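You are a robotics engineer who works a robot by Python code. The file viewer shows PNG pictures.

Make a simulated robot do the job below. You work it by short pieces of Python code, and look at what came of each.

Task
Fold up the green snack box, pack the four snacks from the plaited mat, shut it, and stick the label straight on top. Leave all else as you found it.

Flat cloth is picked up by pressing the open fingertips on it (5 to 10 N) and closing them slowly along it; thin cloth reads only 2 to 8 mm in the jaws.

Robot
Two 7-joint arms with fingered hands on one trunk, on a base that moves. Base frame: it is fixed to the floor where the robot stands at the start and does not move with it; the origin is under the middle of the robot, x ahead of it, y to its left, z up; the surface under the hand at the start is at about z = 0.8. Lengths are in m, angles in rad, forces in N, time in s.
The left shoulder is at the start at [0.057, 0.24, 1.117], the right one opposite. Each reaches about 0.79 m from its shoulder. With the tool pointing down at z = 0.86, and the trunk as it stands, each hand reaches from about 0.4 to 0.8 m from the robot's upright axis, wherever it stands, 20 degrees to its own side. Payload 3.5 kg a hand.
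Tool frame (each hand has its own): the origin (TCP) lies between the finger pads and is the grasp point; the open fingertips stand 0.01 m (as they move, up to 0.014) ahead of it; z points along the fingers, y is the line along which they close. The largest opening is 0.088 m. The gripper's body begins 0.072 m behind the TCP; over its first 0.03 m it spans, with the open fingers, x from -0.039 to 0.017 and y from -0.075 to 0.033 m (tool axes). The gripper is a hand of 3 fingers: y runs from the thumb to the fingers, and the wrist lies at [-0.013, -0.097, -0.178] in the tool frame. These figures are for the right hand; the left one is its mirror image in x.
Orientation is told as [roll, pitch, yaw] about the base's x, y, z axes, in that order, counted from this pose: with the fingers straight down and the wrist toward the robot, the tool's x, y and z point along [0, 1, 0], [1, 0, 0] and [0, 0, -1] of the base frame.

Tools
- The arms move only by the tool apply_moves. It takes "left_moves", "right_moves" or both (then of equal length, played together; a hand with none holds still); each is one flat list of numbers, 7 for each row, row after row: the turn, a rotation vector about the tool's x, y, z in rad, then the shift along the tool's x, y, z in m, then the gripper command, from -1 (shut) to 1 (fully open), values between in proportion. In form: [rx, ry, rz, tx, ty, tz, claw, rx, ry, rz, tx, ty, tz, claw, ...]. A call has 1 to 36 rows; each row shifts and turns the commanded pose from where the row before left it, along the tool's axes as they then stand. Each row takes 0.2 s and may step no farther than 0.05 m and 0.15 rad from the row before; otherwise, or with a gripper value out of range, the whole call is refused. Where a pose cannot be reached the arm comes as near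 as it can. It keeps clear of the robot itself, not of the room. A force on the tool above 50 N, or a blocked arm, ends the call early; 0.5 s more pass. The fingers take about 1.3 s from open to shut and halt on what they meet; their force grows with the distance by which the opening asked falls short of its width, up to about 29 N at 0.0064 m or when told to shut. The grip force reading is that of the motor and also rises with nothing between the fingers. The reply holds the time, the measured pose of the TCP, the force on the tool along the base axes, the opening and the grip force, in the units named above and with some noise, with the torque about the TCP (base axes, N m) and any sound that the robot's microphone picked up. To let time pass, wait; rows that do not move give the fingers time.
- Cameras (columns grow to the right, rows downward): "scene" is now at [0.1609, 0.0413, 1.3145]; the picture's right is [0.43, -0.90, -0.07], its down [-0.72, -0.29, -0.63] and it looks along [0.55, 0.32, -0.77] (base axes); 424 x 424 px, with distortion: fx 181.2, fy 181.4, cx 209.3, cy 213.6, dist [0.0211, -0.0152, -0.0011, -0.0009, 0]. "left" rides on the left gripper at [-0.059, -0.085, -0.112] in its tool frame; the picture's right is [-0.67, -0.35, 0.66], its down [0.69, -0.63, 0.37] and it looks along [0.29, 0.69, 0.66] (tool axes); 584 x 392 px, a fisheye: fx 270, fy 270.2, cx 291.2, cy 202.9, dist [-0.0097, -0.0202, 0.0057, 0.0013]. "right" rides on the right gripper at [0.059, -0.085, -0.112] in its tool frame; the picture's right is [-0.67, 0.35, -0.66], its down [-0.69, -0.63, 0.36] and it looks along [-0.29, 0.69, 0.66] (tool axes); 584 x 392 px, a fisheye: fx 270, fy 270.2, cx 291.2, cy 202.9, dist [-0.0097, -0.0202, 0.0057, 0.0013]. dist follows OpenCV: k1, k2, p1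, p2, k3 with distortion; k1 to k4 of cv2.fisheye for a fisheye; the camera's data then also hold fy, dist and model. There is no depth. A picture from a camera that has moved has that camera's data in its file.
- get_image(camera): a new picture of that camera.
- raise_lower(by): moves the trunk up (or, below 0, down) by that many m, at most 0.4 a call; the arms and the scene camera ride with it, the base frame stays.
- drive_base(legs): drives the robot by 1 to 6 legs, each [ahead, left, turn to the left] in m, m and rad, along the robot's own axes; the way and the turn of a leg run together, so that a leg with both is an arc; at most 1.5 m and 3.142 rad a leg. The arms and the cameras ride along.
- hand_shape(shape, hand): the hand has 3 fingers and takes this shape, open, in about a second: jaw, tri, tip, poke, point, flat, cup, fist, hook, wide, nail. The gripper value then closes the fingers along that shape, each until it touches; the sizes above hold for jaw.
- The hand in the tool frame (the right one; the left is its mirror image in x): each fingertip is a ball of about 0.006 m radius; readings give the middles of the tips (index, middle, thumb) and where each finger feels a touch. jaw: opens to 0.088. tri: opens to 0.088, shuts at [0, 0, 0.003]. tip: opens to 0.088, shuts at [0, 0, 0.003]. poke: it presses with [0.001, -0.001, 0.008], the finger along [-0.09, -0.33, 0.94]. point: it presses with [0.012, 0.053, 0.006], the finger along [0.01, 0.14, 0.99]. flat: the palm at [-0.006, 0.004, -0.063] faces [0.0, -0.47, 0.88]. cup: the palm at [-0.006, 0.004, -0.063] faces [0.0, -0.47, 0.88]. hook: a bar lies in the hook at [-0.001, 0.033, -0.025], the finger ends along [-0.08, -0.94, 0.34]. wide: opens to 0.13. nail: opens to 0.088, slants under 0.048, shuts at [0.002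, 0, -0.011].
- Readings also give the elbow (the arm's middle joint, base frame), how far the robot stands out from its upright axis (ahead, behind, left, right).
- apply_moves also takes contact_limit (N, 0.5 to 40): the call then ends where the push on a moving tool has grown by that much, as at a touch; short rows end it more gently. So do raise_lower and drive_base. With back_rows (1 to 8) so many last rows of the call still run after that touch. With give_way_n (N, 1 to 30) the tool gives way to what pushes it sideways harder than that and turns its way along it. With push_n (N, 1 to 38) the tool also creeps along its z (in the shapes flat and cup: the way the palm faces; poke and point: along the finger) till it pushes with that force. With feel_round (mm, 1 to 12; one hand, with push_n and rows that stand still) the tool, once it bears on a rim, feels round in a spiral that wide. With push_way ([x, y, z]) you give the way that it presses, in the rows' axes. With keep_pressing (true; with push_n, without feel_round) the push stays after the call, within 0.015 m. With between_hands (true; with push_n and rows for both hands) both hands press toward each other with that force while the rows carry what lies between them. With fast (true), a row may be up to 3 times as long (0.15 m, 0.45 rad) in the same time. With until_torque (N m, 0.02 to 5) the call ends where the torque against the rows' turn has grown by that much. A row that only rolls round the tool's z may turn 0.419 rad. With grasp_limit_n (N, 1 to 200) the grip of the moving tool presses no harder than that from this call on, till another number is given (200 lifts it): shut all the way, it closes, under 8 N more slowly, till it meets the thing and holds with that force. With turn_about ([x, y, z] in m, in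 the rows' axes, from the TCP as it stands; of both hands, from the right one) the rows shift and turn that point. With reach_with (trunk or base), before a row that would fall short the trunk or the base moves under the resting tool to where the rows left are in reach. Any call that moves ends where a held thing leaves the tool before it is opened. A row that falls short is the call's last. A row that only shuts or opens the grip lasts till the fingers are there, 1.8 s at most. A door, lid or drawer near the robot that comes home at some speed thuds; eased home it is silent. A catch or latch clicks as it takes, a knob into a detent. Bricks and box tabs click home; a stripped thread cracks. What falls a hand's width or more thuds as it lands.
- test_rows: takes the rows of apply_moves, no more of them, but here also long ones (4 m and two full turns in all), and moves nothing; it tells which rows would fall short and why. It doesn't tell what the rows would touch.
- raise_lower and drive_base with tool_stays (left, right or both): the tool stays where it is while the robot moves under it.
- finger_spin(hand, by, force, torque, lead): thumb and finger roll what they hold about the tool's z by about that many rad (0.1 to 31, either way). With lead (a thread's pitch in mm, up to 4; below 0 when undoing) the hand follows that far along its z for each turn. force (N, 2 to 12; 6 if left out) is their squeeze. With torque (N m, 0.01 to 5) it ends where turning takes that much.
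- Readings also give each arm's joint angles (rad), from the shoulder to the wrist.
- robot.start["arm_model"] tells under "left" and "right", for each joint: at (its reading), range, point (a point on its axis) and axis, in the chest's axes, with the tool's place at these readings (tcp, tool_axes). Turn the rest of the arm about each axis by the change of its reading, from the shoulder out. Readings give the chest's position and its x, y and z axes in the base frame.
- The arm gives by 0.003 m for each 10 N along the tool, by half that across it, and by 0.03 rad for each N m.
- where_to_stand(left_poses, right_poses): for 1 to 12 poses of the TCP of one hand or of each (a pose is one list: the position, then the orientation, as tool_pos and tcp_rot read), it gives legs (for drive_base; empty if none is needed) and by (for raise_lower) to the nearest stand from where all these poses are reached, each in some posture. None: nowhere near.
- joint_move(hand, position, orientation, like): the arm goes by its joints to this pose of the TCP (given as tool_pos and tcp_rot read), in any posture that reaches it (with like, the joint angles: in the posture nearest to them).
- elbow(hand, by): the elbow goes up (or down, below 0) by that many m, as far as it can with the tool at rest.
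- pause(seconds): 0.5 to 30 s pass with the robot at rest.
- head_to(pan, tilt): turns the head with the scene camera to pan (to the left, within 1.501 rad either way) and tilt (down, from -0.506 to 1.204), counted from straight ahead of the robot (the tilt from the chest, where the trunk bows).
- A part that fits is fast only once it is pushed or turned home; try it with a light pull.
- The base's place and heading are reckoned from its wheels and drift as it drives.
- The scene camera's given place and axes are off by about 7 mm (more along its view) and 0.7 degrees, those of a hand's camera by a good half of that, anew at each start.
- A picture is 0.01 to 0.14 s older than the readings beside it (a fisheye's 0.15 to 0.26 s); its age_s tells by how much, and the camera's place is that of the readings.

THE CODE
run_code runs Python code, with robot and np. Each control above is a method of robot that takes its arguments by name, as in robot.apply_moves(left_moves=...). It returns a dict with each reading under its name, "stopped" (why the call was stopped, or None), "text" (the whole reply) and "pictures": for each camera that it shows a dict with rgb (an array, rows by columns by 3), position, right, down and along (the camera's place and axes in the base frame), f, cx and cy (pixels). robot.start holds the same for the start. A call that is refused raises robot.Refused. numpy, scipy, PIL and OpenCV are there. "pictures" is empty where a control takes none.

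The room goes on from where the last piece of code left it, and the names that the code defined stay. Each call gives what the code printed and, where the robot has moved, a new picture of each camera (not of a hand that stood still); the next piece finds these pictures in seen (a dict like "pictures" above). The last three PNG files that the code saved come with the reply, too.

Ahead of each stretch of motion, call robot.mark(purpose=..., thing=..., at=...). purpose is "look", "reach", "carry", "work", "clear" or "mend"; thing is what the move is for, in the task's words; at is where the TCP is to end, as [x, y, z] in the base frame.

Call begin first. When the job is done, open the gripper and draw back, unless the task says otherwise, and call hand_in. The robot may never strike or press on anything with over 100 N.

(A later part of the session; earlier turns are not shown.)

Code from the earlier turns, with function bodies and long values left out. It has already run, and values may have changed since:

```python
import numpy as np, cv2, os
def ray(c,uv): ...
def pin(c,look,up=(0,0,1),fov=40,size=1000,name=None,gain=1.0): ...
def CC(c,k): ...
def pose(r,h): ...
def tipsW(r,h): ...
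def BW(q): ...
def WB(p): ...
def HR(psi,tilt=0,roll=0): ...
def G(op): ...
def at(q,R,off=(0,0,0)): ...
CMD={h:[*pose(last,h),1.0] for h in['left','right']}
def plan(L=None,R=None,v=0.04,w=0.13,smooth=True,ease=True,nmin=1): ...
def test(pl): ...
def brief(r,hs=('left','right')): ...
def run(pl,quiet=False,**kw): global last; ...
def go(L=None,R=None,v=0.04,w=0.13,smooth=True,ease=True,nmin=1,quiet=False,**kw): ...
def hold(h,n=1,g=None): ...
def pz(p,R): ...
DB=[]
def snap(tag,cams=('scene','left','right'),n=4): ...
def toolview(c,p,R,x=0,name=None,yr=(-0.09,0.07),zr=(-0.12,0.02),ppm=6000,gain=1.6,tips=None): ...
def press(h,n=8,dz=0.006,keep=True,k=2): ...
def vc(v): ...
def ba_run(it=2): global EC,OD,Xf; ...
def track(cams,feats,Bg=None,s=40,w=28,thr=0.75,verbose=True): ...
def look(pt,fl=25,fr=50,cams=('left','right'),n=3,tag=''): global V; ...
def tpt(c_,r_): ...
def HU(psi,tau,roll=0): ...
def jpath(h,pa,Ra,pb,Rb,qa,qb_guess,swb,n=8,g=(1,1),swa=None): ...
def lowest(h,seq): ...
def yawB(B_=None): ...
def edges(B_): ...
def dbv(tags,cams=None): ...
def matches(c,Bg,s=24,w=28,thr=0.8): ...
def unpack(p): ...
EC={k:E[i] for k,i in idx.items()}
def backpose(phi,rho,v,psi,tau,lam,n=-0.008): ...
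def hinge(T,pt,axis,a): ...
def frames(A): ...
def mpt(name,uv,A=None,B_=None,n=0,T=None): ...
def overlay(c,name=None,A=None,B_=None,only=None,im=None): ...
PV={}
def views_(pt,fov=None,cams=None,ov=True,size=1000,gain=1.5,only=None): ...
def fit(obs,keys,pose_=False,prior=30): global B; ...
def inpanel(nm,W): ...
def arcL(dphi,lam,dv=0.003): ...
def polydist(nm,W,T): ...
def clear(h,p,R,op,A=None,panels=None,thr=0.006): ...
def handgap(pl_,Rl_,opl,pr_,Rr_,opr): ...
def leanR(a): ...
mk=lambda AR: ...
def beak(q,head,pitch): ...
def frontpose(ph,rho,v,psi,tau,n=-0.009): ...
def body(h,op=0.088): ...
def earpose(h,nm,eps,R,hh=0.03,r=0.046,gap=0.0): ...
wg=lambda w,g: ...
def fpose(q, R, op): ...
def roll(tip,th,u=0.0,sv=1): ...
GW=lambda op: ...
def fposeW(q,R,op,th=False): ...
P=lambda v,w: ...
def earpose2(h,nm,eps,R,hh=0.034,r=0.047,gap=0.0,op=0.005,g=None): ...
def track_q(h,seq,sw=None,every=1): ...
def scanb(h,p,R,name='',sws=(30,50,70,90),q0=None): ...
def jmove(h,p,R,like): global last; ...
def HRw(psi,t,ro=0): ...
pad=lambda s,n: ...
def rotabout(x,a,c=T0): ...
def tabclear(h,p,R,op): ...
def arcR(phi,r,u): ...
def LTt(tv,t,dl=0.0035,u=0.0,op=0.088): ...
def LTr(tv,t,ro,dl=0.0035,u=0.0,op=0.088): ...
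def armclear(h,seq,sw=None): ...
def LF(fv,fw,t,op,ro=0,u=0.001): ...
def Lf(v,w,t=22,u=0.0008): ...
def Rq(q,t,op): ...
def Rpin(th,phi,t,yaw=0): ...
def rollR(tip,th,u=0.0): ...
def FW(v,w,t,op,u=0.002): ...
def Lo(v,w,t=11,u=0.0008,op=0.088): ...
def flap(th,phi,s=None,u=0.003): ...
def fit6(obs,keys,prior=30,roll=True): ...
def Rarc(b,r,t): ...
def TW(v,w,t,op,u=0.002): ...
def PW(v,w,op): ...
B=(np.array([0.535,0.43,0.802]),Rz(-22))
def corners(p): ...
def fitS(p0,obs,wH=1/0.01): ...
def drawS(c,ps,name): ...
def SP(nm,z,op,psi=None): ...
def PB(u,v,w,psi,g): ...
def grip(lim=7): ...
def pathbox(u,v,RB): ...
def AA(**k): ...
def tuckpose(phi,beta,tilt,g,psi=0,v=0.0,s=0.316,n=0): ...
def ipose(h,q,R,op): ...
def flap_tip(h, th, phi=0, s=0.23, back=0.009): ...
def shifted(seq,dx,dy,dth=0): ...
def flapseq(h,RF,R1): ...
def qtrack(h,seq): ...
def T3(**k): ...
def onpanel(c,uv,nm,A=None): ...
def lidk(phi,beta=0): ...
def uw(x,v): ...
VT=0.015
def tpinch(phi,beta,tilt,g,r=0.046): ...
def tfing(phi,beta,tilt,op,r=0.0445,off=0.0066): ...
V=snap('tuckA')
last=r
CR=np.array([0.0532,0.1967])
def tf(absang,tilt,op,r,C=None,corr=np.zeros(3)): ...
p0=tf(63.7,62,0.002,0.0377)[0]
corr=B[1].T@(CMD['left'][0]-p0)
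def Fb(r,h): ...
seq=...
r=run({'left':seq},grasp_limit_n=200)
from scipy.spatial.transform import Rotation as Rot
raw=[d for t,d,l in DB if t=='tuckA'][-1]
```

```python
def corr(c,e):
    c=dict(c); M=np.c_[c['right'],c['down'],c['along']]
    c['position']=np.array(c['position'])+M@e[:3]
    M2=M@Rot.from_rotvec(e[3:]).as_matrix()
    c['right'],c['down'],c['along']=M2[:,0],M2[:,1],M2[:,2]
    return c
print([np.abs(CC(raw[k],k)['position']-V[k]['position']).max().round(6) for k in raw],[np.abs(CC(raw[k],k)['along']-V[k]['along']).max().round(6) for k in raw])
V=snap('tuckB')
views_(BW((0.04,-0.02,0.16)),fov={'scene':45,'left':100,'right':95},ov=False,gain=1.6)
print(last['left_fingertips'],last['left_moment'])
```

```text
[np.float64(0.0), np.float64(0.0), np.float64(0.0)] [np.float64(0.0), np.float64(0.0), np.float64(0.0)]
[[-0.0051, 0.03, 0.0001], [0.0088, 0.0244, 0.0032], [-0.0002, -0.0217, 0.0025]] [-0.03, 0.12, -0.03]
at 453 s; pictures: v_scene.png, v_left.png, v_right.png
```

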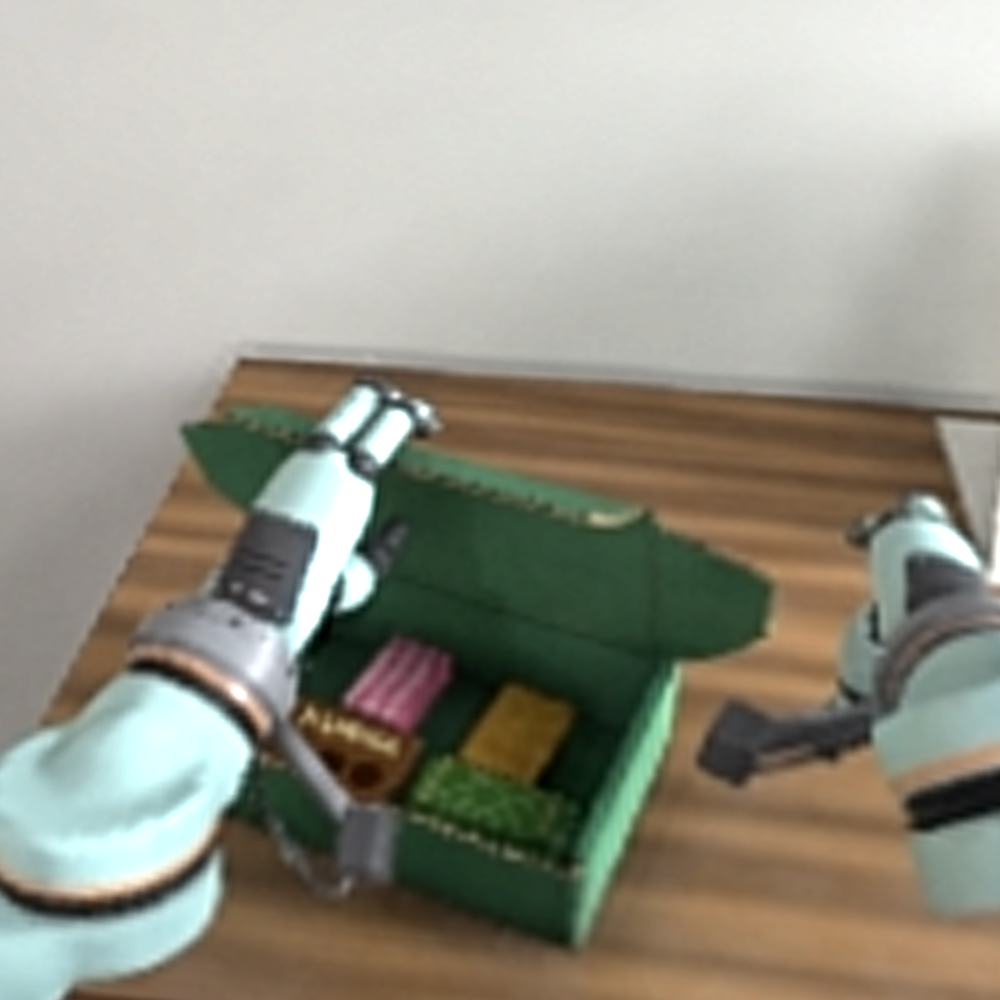

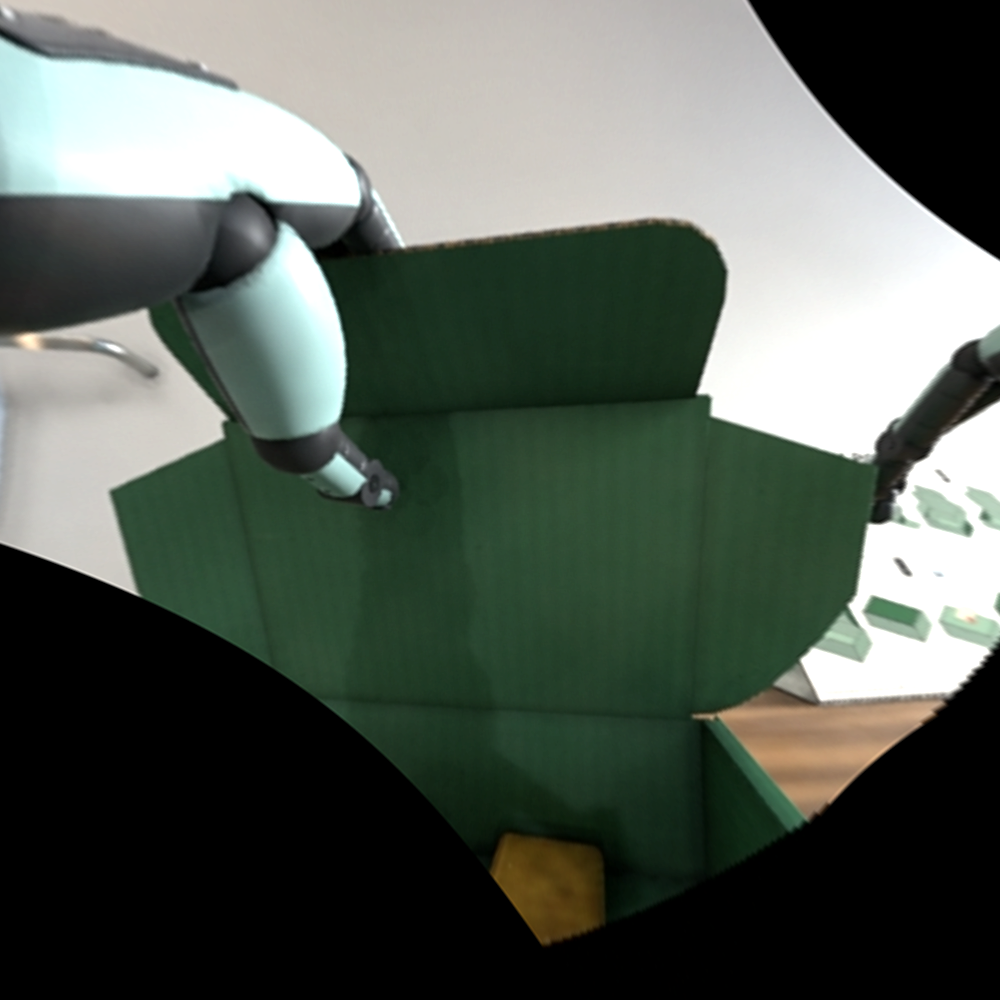

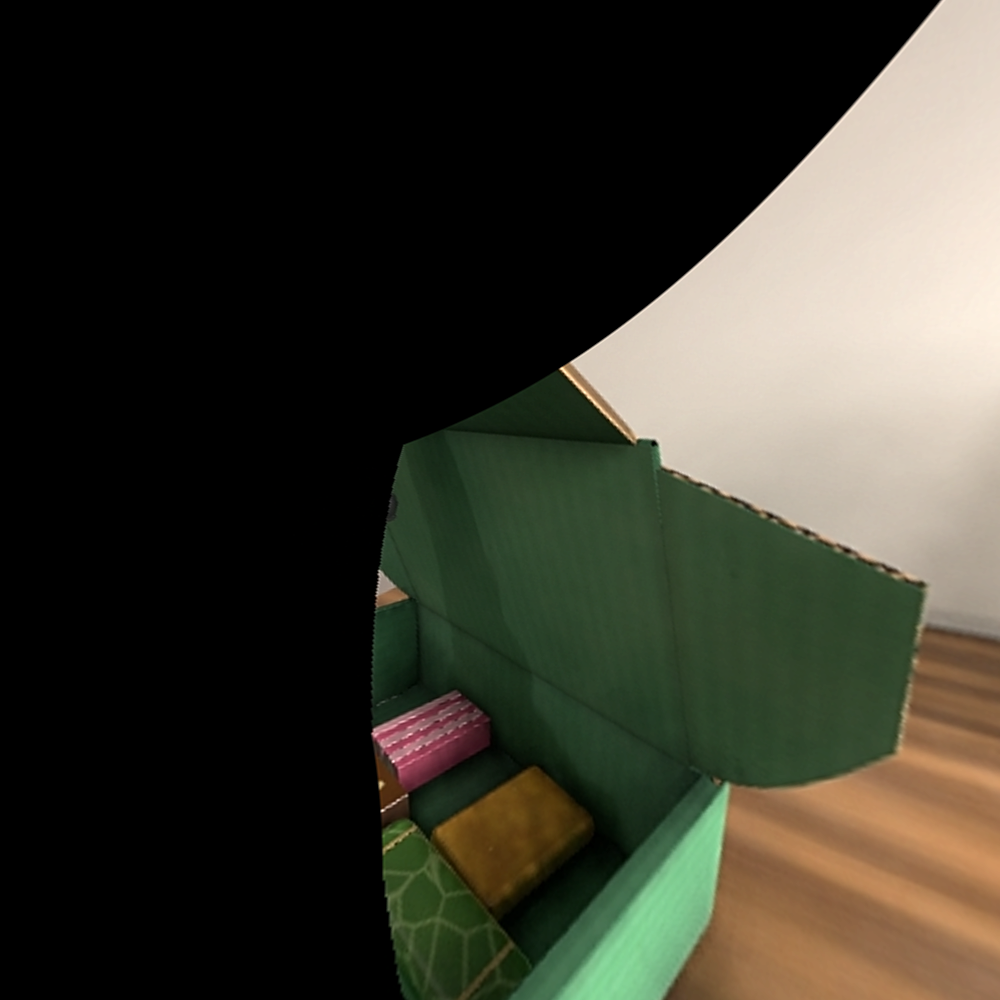

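```python
print('lid TR',T3(right=(657,441),left=(709,396)))
print('dR top',T3(right=(925,587),left=(877,466)))
print('dR low',T3(right=(899,752),left=(855,595)))
print('dL top',T3(left=(111,492),scene=(182,428)))
print('rim',T3(right=(727,783),left=(718,718)))
W=tipsW(last,'left'); 
p,R=pose(last,'left')[:2]
print('touch',WB(p+R@np.array(last['left_touch'][0])).round(4), Fb(last,'left'), B[1].T@np.array(last['left_moment']))
```

```text
lid TR (array([ 0.0242, -0.0987,  0.193 ]), array([6.9339, 5.1368]))
dR top (array([ 0.0302, -0.1546,  0.1677]), array([8.9972, 5.1615]))
dR low (array([ 0.0466, -0.155 ,  0.1214]), array([10.4963,  6.7789]))
dL top (array([0.0222, 0.1472, 0.1642]), array([0.6802, 0.4416]))
rim (array([ 0.0696, -0.1116,  0.0658]), array([5.3997, 4.7266]))
touch [-0.0281  0.0058  0.2239] [-0.8   1.28  3.7 ] [-0.0768  0.0969 -0.03  ]
at 453 s; pictures: none, as the robot has not moved
```

```python
r=robot.pause(seconds=1.0); last=r
print(Fb(r,'left'),B[1].T@np.array(r['left_moment']),r['left_touch'],r['left_fingertips'],Fb(r,'right'))
# earlier free-air readings of the left hand for bias
for t,d,l in DB[-60:]:
    if l and not l.get('left_touch') and abs(l['left_tcp_rot'][1])>0.5: print(t,l['left_tcp_rot'],l['left_contact_force'],l.get('left_mean force'))
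for t,d,l in DB[-120:]:
    if l and not l.get('right_touch') and abs(l['right_tcp_rot'][1])+abs(l['right_tcp_rot'][0])>0.7: print('R',t,l['right_tcp_rot'],l['right_contact_force'],l.get('right_mean force'))
```

```text
[-0.84  0.52  4.83] [-0.0289  0.0638  0.    ] [[-0.008, 0.0204, -0.0504], [0.0092, 0.0172, 0.0028], None] [[-0.005, 0.0211, 0.0044], [0.0091, 0.0219, 0.0028], [-0.0002, -0.0217, 0.0025]] [0.21 0.14 0.31]
R prefr [0.003, -0.735, 0.693] [-0.4, 0.0, -1.0] None
R sL170 [0.002, -0.731, 0.69] [-1.3, 0.2, 0.1] None
R sLpinch [0.002, -0.731, 0.69] [1.1, 0.0, 0.2] None
R presR [0.0, -1.014, 1.056] [-0.6, -0.3, -0.1] None
R hooked [0.003, -0.787, 1.145] [0.3, 0.2, -0.3] None
R pulled2 [0.002, -0.787, 1.149] [-0.5, -0.6, -0.3] [-0.12, 0.17, 0.25]
R pulled3 [0.0, -0.733, 1.196] [-0.3, 0.0, 0.6] [0.14, 0.3, 0.05]
R refit [0.0, -0.733, 1.196] [-0.3, 0.0, 0.6] [0.14, 0.3, 0.05]
R preroll [0.001, -0.8, 1.014] [-0.7, -0.1, 0.6] None
R under [-0.003, -0.989, 0.976] [-1.3, -0.9, -0.3] None
at 454 s; pictures: scene, left
```

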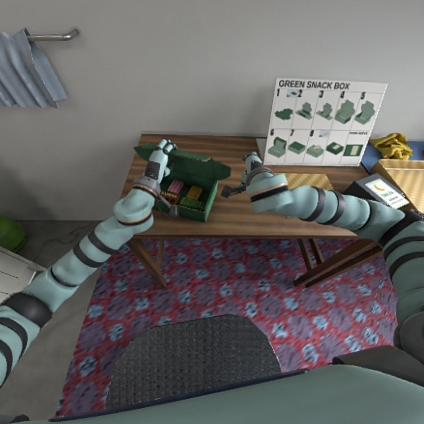

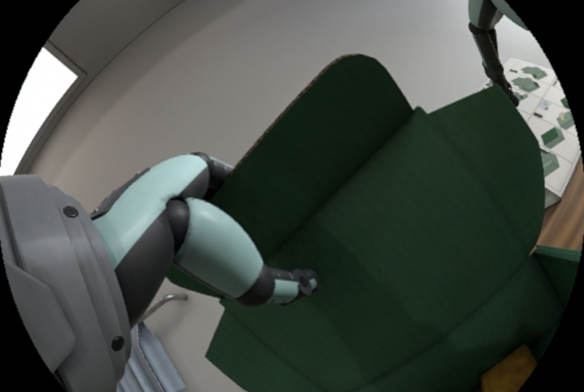

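```python
def hp(u_,w_,tilt,g,v_=None): return (BW((u_,VT if v_ is None else v_,w_)),HR(0,tilt),g)
robot.mark(purpose='mend',thing='tuck flap of the green snack box',at=list(map(float,hp(0.036,0.241,42,0)[0])))
r=go(L=[hp(0.022,0.203,60,G(0.04)),hp(0.033,0.225,50,G(0.04)),hp(0.036,0.241,42,G(0.04))],v=0.012,w=0.1)
V=snap('tuckC')
views_(BW((0.05,-0.02,0.18)),fov={'scene':45,'left':100,'right':95},ov=False,gain=1.6)
print(Fb(r,'left'))
```

```text
t 455.8 stopped: None {}
  left tcpB [0.0345 0.0147 0.2402] err [-1.5  0.4 -0.8] 0.004 F [-0.6 -0.3  0.6] open 0.0385 0.0 elbow [0.3164, 0.7648, 1.0057]
    tipsB [[0.0559, 0.0094, 0.2539], [0.0566, 0.0243, 0.2556], [0.017, 0.0151, 0.2199]] q [1.145, 0.618, -0.73, 1.888, 0.522, -1.19, 1.244]
   > left joints allow a turn about the tool's z of: [0.873, -1.396]
[-0.64 -0.29  0.6 ]
at 456 s; pictures: scene, left, v_scene.png, v_left.png, v_right.png
```

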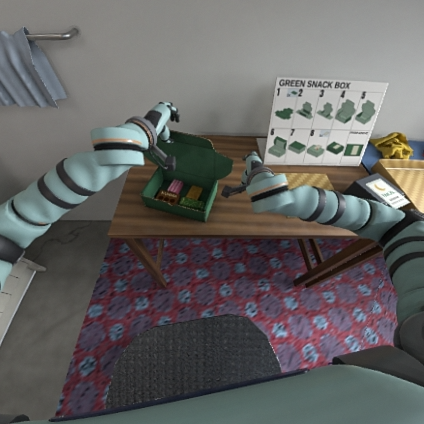

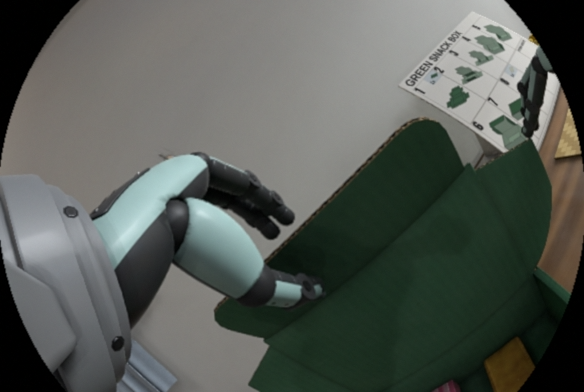

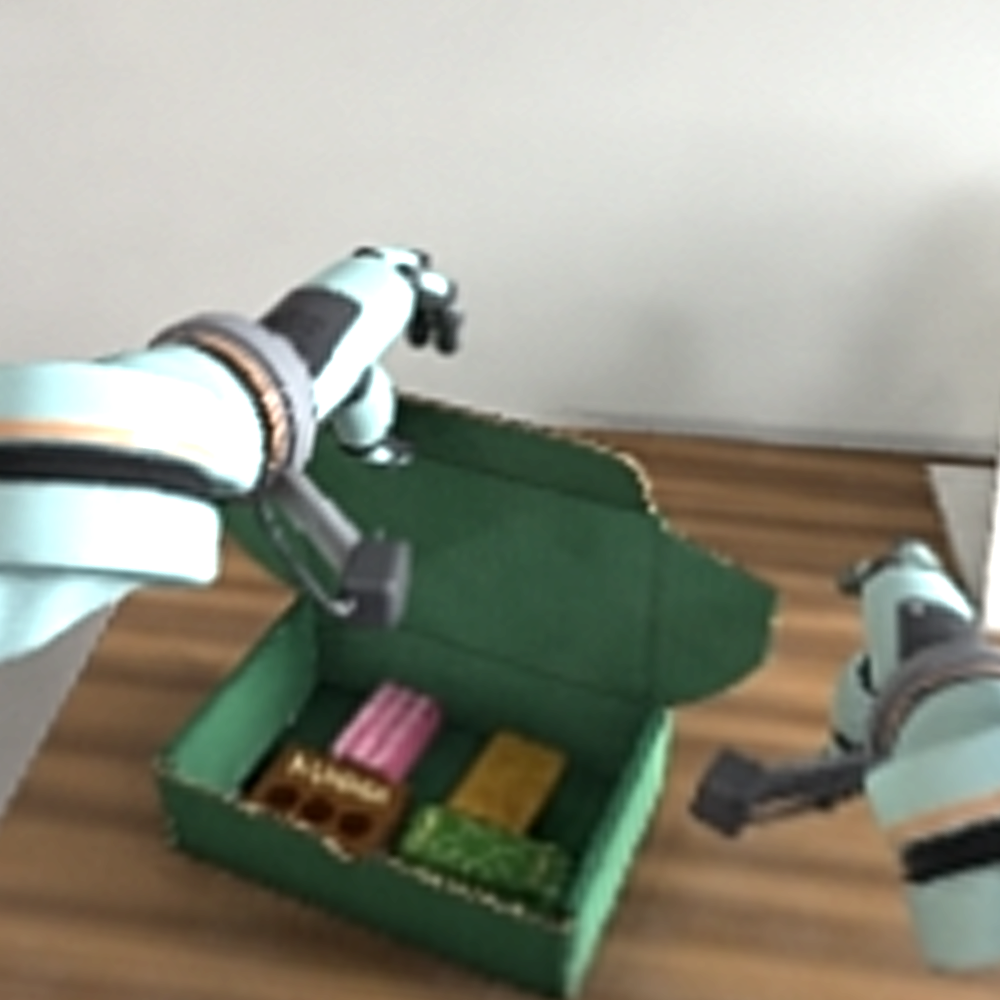

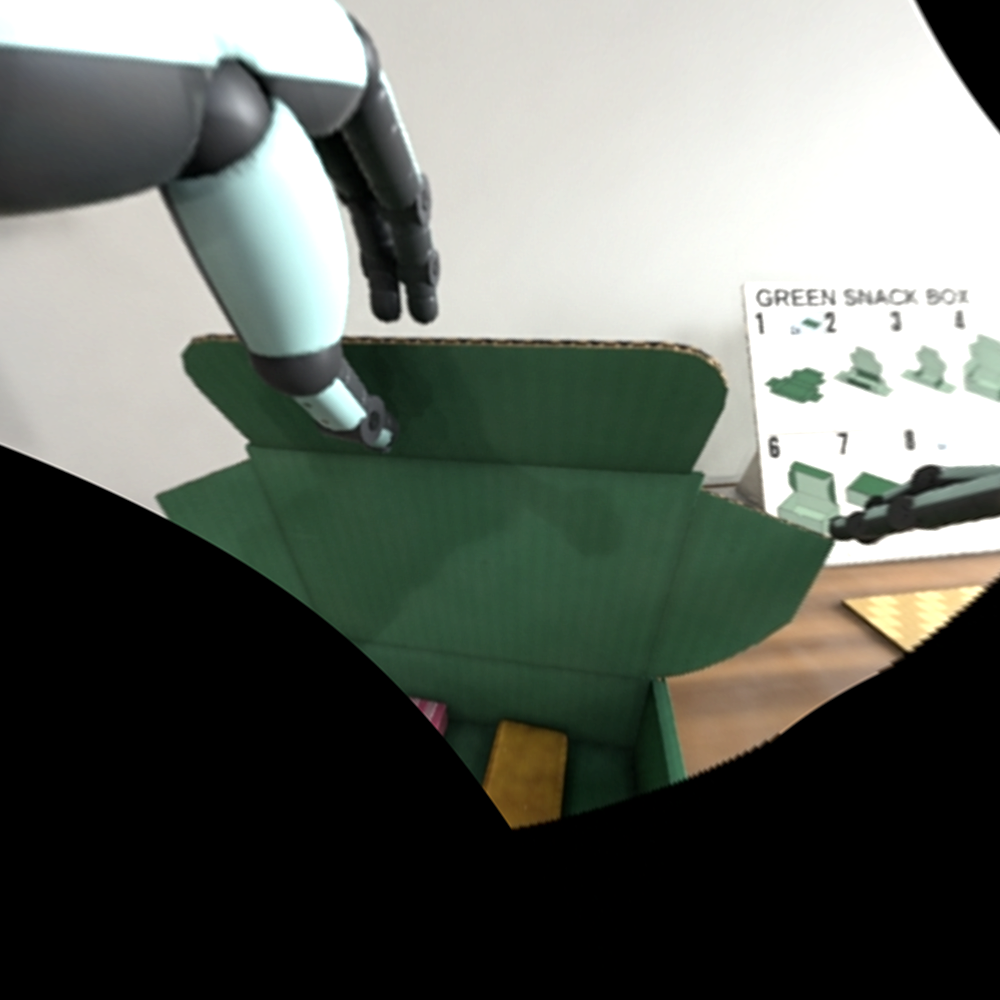

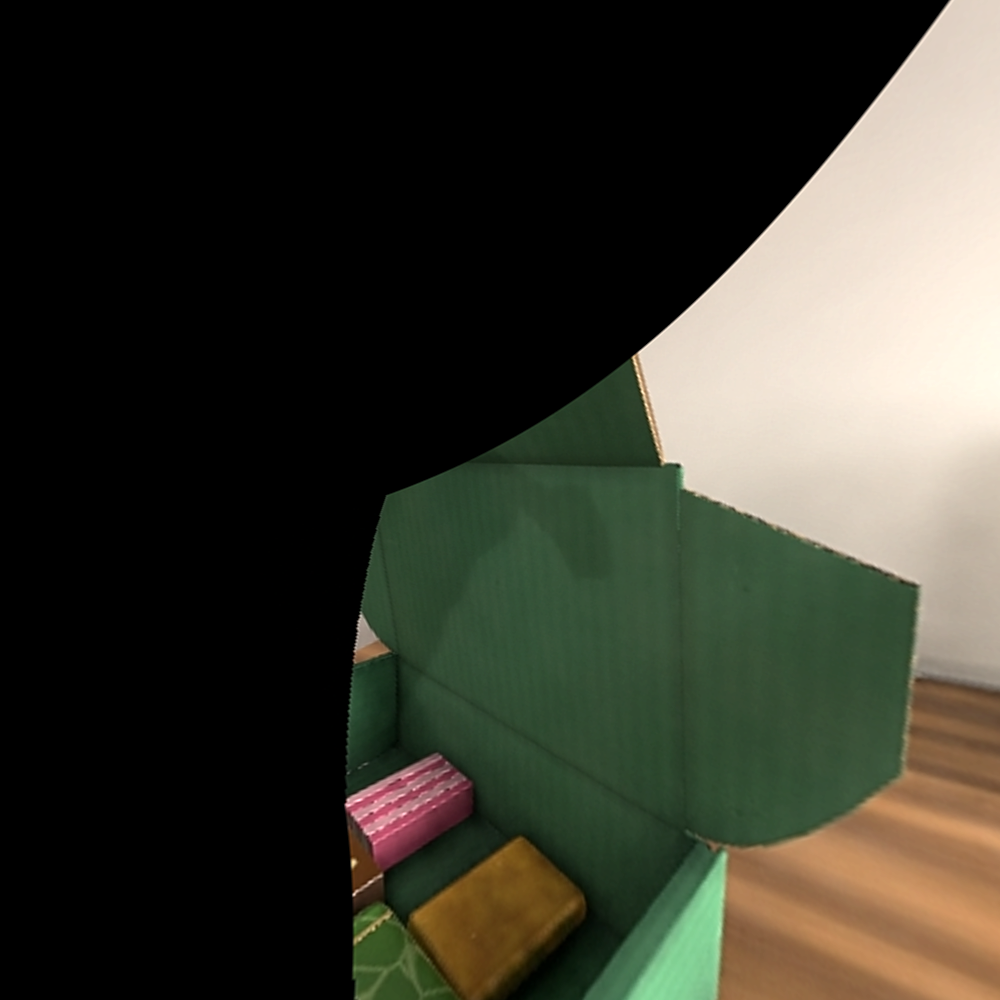

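```python
print('lid TR',T3(right=(682,465),left=(702,474)))
print('dR top',T3(right=(919,586),left=(832,540)))
print('dR low',T3(right=(904,772),left=(795,621)))
print('rim',T3(right=(725,853),left=(665,679)))
def onv(c,uv,v):
    o=WB(c['position']); d=ray(c,uv); d=d[1] if isinstance(d,tuple) else d
    d=B[1].T@d; return (o+d*(v-o[1])/d[1]).round(4)
def onw(c,uv,w):
    o=WB(c['position']); d=ray(c,uv); d=d[1] if isinstance(d,tuple) else d
    d=B[1].T@d; return (o+d*(w-o[2])/d[2]).round(4)
print('tuck side',onv(PV['right'],(661,464),-0.093),onv(PV['right'],(636,357),-0.093))
print('left cam', onv(PV['left'],(692,472),-0.093),onv(PV['left'],(726,392),-0.093),onv(PV['left'],(246,445),0.098), onv(PV['left'],(156,497),0.152))
# tuck edge: intersect sight plane with circle
for uv in [(400,341),(600,346)]:
    c=PV['left'];o=WB(c['position']); d=ray(c,uv); d=B[1].T@(d[1] if isinstance(d,tuple) else d)
    t=np.linspace(0.1,0.3,2000); P=o+t[:,None]*d
    for C in ([0.052,0.196],):
        e=np.abs(np.hypot(P[:,0]-C[0],P[:,2]-C[1])-0.058); i=np.argmin(e+ (t>0.22)*1); print(P[i].round(4),np.degrees(np.arctan2(C[0]-P[i,0],P[i,2]-C[1])))
```

```text
lid TR (array([ 0.0523, -0.0993,  0.1971]), array([0.4457, 0.3593]))
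dR top (array([ 0.0558, -0.1557,  0.1703]), array([1.3996, 0.8087]))
dR low (array([ 0.0577, -0.1566,  0.1236]), array([4.277 , 2.2801]))
rim (array([ 0.0698, -0.1124,  0.062 ]), array([0.375 , 0.2274]))
tuck side [ 0.0509 -0.093   0.1972] [ 0.0336 -0.093   0.228 ]
left cam [ 0.0441 -0.093   0.2013] [ 0.03   -0.093   0.2341] [0.0516 0.098  0.1972] [0.0456 0.152  0.1688]
[0.0248 0.0075 0.2472] 27.977202630525063
[ 0.0919 -0.0576  0.2381] -43.41955472229045
at 456 s; pictures: none, as the robot has not moved
```

```python
HG=np.array([0.0775,0.063]); LL=0.136
print(lidk(15,18.5)[0])
robot.mark(purpose='work',thing='tuck flap of the green snack box',at=list(map(float,tpinch(24,107,88,-1)[0])))
r=run({'left':[tpinch(15,18.5,40,G(0.028)),tpinch(15,18.5,38,G(0.014)),tpinch(15,18.5,38,-1),tpinch(15,18.5,38,-1)]},grasp_limit_n=9,quiet=True)
for i in range(3):
    if r['left_gripper_force']>7 and r.get('left_touch'): break
    r=run({'left':hold('left',2,-1)},quiet=True)
brief(r,('left',))
assert r.get('left_touch') and r['left_touch'][2] is not None
seq=[tpinch(15+7*t,18.5+(80-18.5)*t,38+40*t,-1) for t in np.linspace(0,1,7)[1:]]
pl=plan(L=seq,v=0.011,w=0.1); test(pl)
pl['left']+=pl['left'][-1:]*2
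r=run(pl,grasp_limit_n=9)
print(Fb(r,'left'),B[1].T@np.array(r['left_moment']))
V=snap('tuckD')
views_(BW((0.04,-0.02,0.16)),fov={'scene':45,'left':100,'right':95},ov=False,gain=1.6)
```

```text
[0.0539 0.1969]
t 459.0 stopped: None {}
  left tcpB [0.0284 0.0145 0.2408] err [-1.8  0.2  1.1] 0.005 F [0.2 1.3 0.4] open 0.0 8.9 elbow [0.3187, 0.7659, 1.0142]
    tipsB [[0.0328, 0.0101, 0.2394], [0.0333, 0.0239, 0.241], [0.0231, 0.015, 0.2335]] q [1.175, 0.627, -0.726, 1.892, 0.635, -1.267, 1.243]
   > left_mean force: [0.01, 0.02, 0.04]
   > left_touch: [[-0.0052, -0.0007, 0.003], [0.0088, 0.0001, 0.0028], [0.0001, -0.0032, 0.0029]]
   > right_mean force: [0.03, 0.27, -0.11]
   > left joints allow a turn about the tool's z of: [0.873, -1.571]
every row is in reach
left fingertips at the last pose, as now bent (base frame): [[0.555, 0.442, 0.992], [0.56, 0.455, 0.993], [0.553, 0.449, 0.982]]
t 461.3 stopped: None {}
  left tcpB [-0.0145  0.0152  0.1897] err [-3.3  1.7  1.6] 0.005 F [-1.8  0.9  6.2] open 0.0 9.1 elbow [0.1832, 0.7367, 0.8571]
    tipsB [[-0.0103, 0.0084, 0.1933], [-0.0095, 0.0236, 0.1937], [-0.0135, 0.0141, 0.1827]] q [0.543, 0.353, -0.572, 1.866, -1.22, -0.447, 1.805]
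   > left_mean force: [-1.86, 0.83, 5.9]
   > left_touch: [[-0.0062, 0.0005, 0.0054], [0.0076, 0.0014, 0.005], [-0.0009, -0.0046, 0.0002]]
   > right_mean force: [0.37, 0.14, -0.19]
   > left joints allow a turn about the tool's z of: [2.793, -0.698]
[-2.04 -0.01  5.9 ] [-0.0431 -0.0744  0.01  ]
at 461 s; pictures: scene, left, v_scene.png, v_left.png, v_right.png
```

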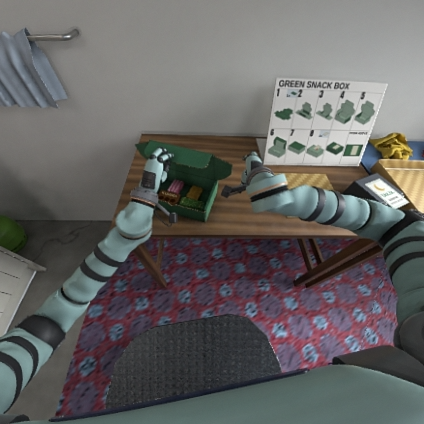

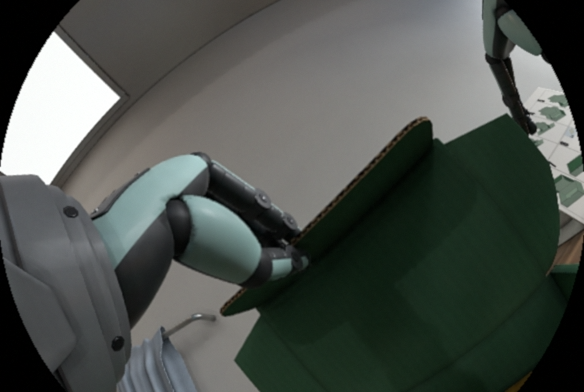

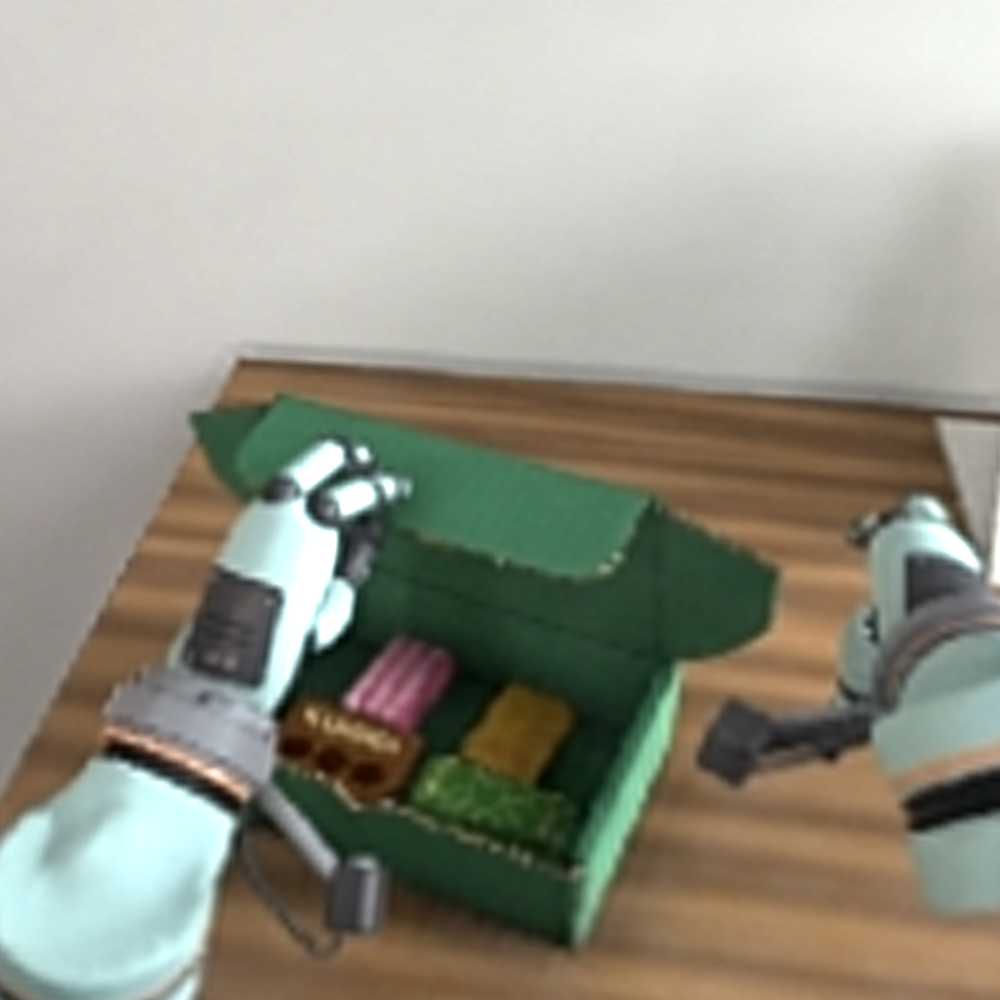

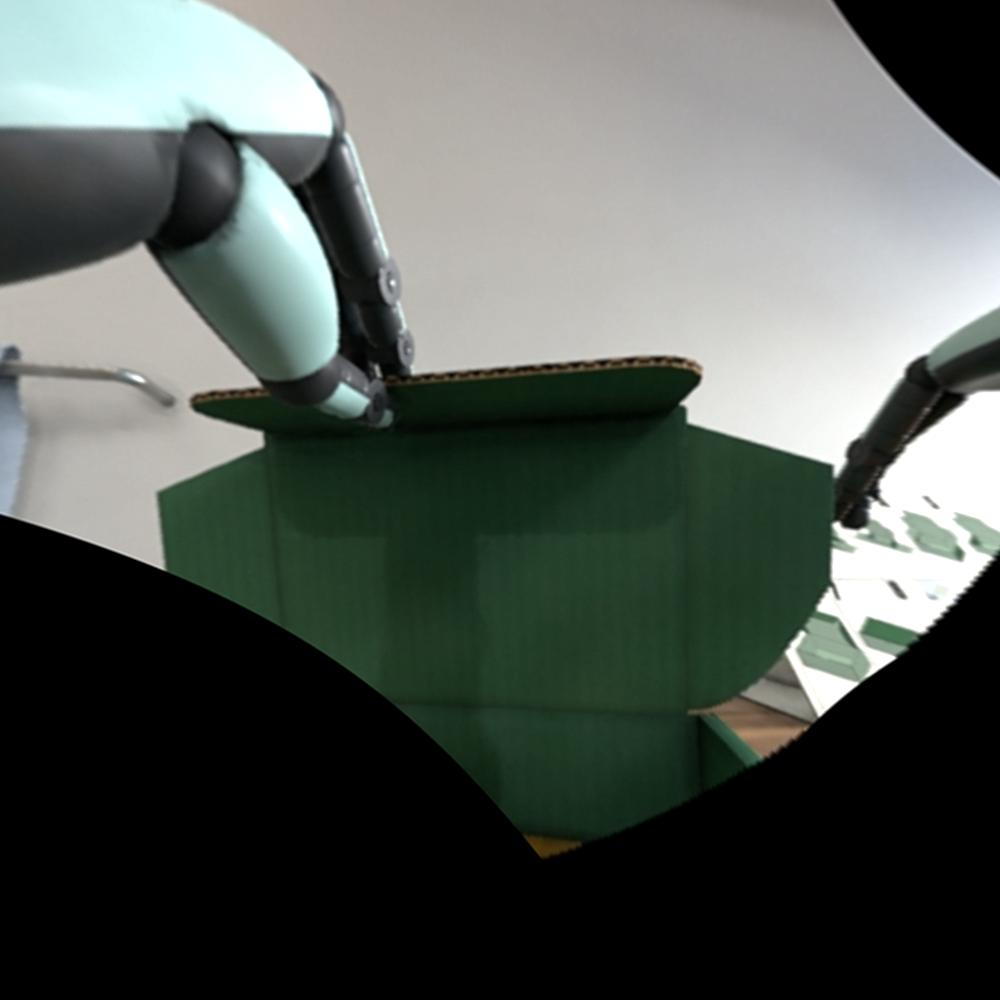

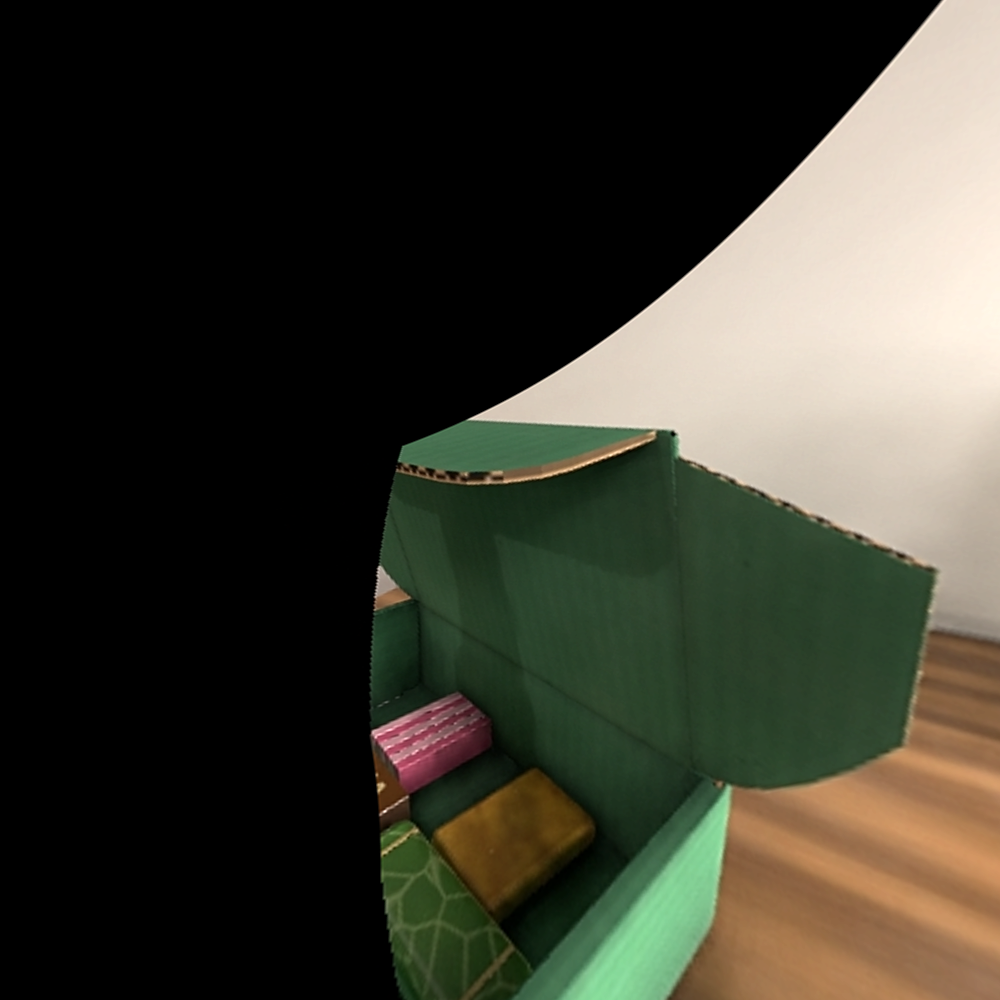

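```python
print('lid TR',T3(right=(677,433),left=(685,406)), onv(PV['right'],(655,437),-0.093),onv(PV['right'],(545,471),-0.093))
seq=[tpinch(22,80+(109-80)*t,78+10*t,-1) for t in np.linspace(0,1,5)[1:]]
pl=plan(L=seq,v=0.009,w=0.07); test(pl)
pl['left']+=pl['left'][-1:]*2
r=run(pl,grasp_limit_n=9)
print(Fb(r,'left'),B[1].T@np.array(r['left_moment']))
V=snap('tuckE')
views_(BW((0.04,-0.02,0.16)),fov={'scene':45,'left':100,'right':95},ov=False,gain=1.6)
```

```text
lid TR (array([ 0.0313, -0.1005,  0.1946]), array([6.6445, 4.3136])) [ 0.0351 -0.093   0.1914] [-0.0117 -0.093   0.1862]
every row is in reach
left fingertips at the last pose, as now bent (base frame): [[0.562, 0.438, 0.972], [0.568, 0.452, 0.973], [0.562, 0.444, 0.961]]
t 462.8 stopped: None {}
  left tcpB [-0.0065  0.0158  0.1695] err [-3.3  2.4  3.4] 0.018 F [-3.   0.3 10.4] open 0.0004 8.8 elbow [0.1953, 0.7295, 0.8622]
    tipsB [[-0.0021, 0.0094, 0.1755], [-0.0027, 0.025, 0.1775], [-0.0043, 0.0132, 0.1617]] q [0.59, 0.353, -0.67, 1.634, -1.843, -0.703, 2.58]
   > left_mean force: [-2.38, 1.43, 11.17]
   > left_touch: [[-0.0052, 0.0044, 0.0063], [0.0077, 0.0066, 0.0101], [-0.0013, -0.0085, -0.007]]
   > right_mean force: [-0.02, -0.56, 0.63]
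   > left joints allow a turn about the tool's z of: [4.189, -0.873]
[-2.76  0.32 11.17] [ 0.036 -0.346  0.   ]
at 463 s; pictures: scene, left, v_scene.png, v_left.png, v_right.png
```

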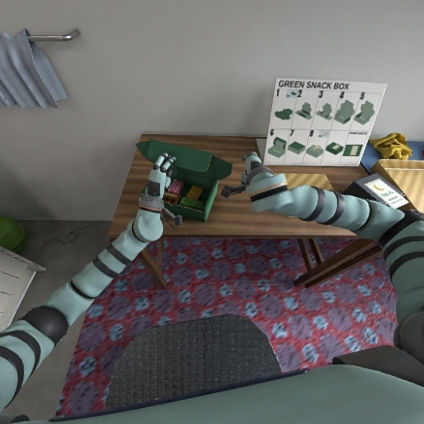

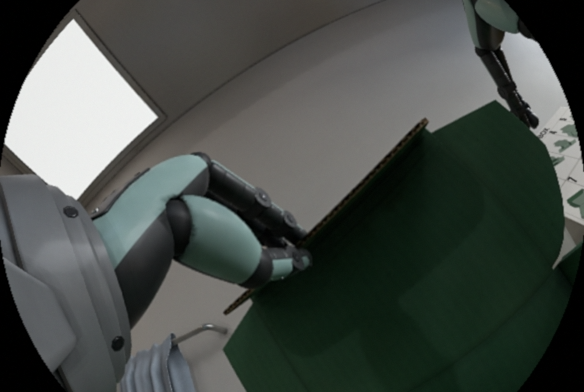

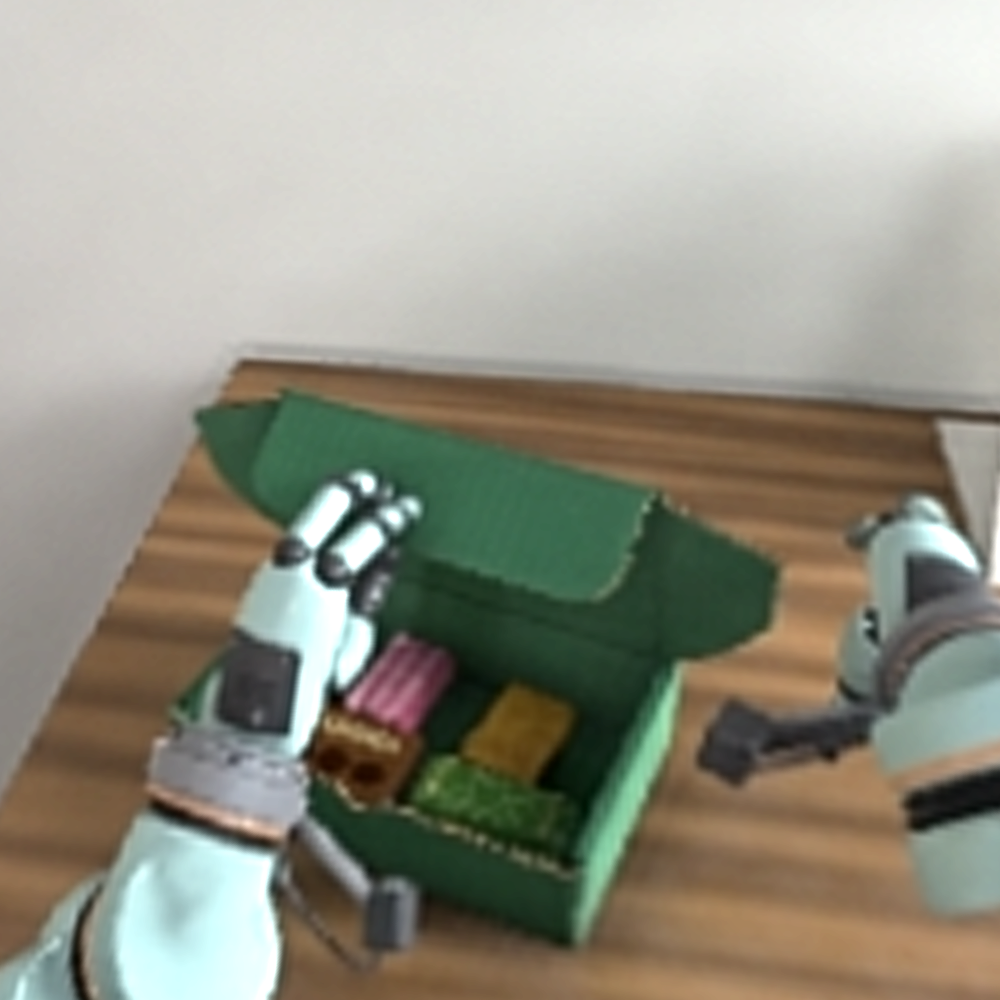

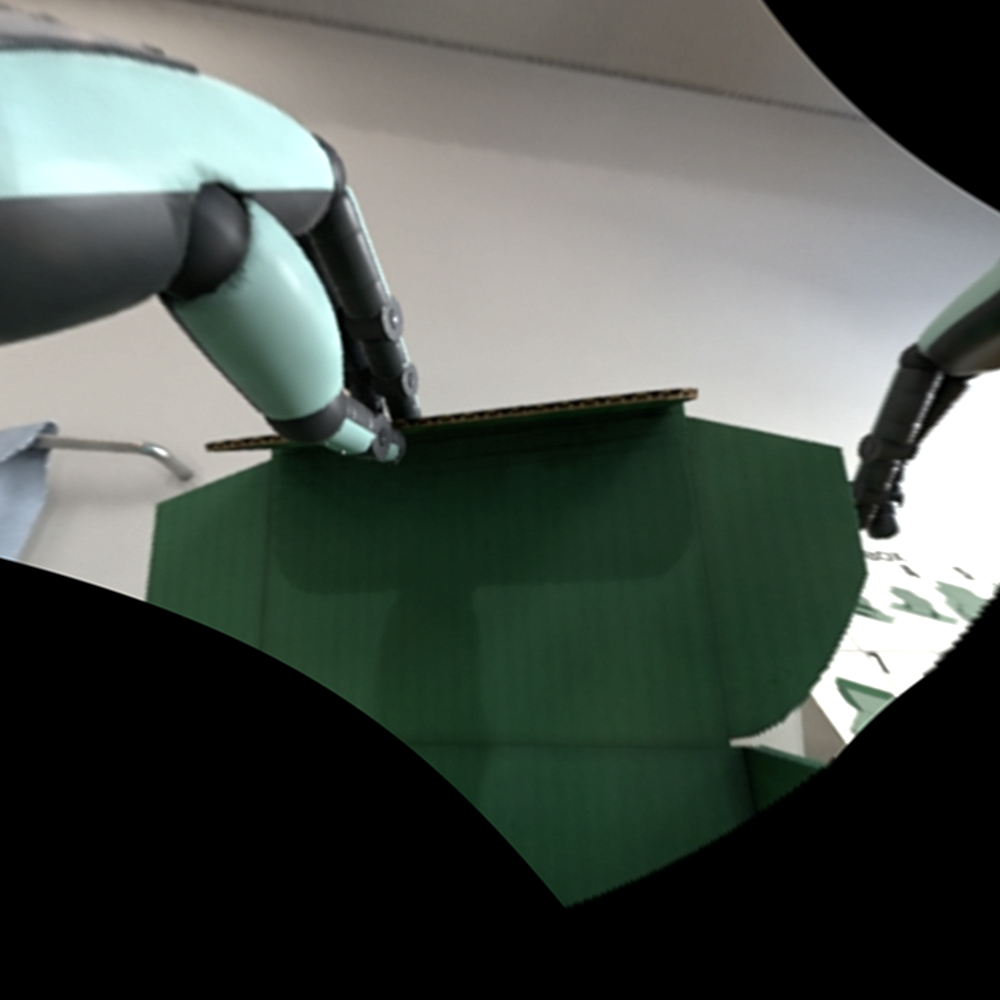

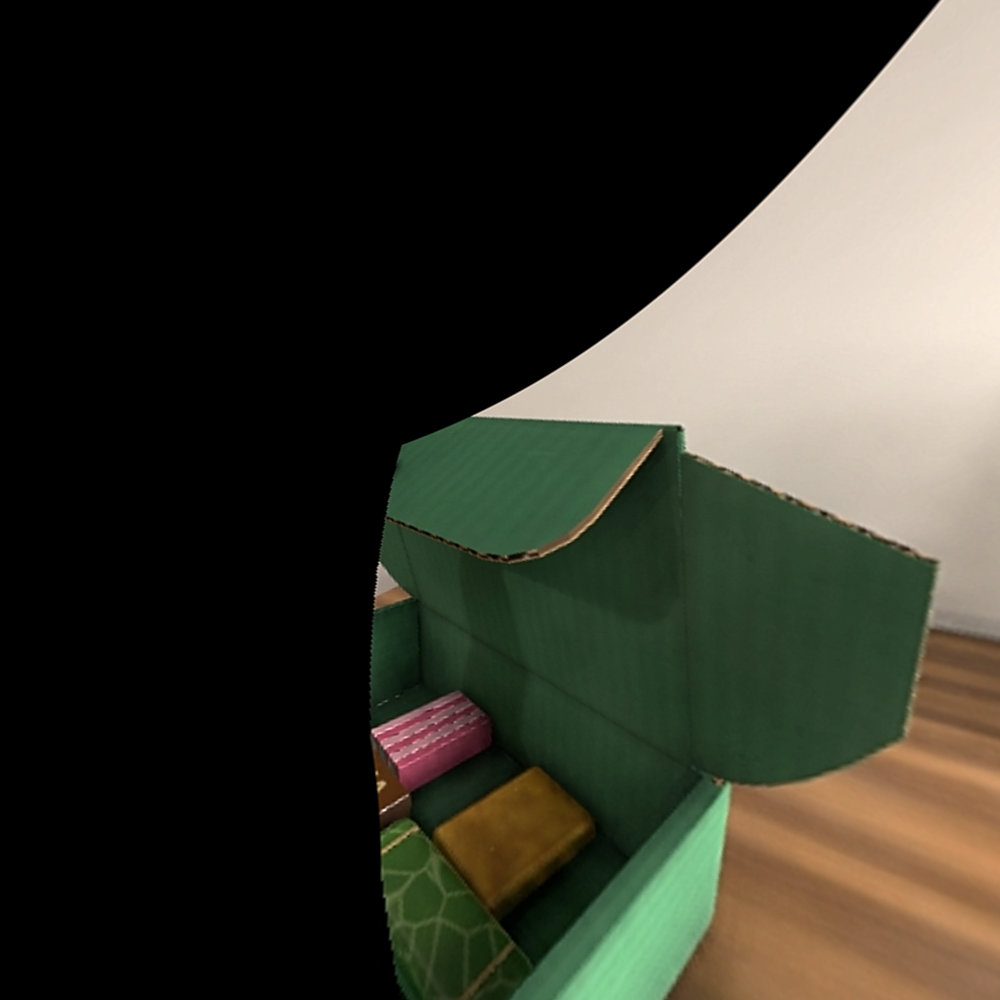

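```python
a=onv(PV['right'],(661,434),-0.093); b=onv(PV['right'],(590,518),-0.093)
print(a,b,np.degrees(np.arctan2(a[0]-b[0],b[2]-a[2])), 'lid',np.degrees(np.arctan2(HG[0]-a[0],a[2]-HG[1])))
def mom(r,h,P):  # moment about the box v axis through P=(u,w), positive = folding load
    F=Fb(r,h); M=(B[1].T@np.array(r[h+'_moment']))[1]; t=WB(np.array(r[h+'_tool_pos']))
    return round(float(M+(t[2]-P[1])*F[0]-(t[0]-P[0])*F[2]),3)
print(mom(last,'left',(a[0],a[2])),mom(last,'left',HG))
seq=[tpinch(22-1*t,109-(109-90)*t,88-4*t,-1) for t in np.linspace(0,1,4)[1:]]
r=run({'left':seq+seq[-1:]*3},grasp_limit_n=9)
V=snap('tuckF',cams=('right',)); PV['right']=pin(V['right'],BW((0.04,-0.02,0.16)),fov=95,size=1000,gain=1.6,up=(1,0,1),name='r.png')
print(Fb(r,'left'),mom(r,'left',(0.04,0.194)),mom(r,'left',HG))
```

```text
[ 0.039  -0.093   0.1923] [ 0.0058 -0.093   0.1722] 121.19162188644951 lid 16.581276519547462
0.225 0.298
t 464.1 stopped: None {}
  left tcpB [-0.0097  0.015   0.1827] err [-2.3  1.1  1.3] 0.006 F [-0.1  0.8  5. ] open 0.0008 9.4 elbow [0.1804, 0.7287, 0.8525]
    tipsB [[-0.0053, 0.0089, 0.1862], [-0.0053, 0.0244, 0.1875], [-0.0081, 0.0132, 0.1765]] q [0.543, 0.323, -0.583, 1.756, -1.707, -0.497, 2.292]
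   > left_mean force: [-0.04, 1.5, 3.72]
   > left_touch: [[-0.0051, 0.0007, 0.0045], [0.0088, 0.0013, 0.005], [-0.0029, -0.0057, -0.0046]]
   > right_mean force: [0.36, -0.08, 0.08]
   > left joints allow a turn about the tool's z of: [4.363, -0.698]
[-0.66  1.35  3.72] 0.102 0.155
at 464 s; pictures: scene, left, r.png
```

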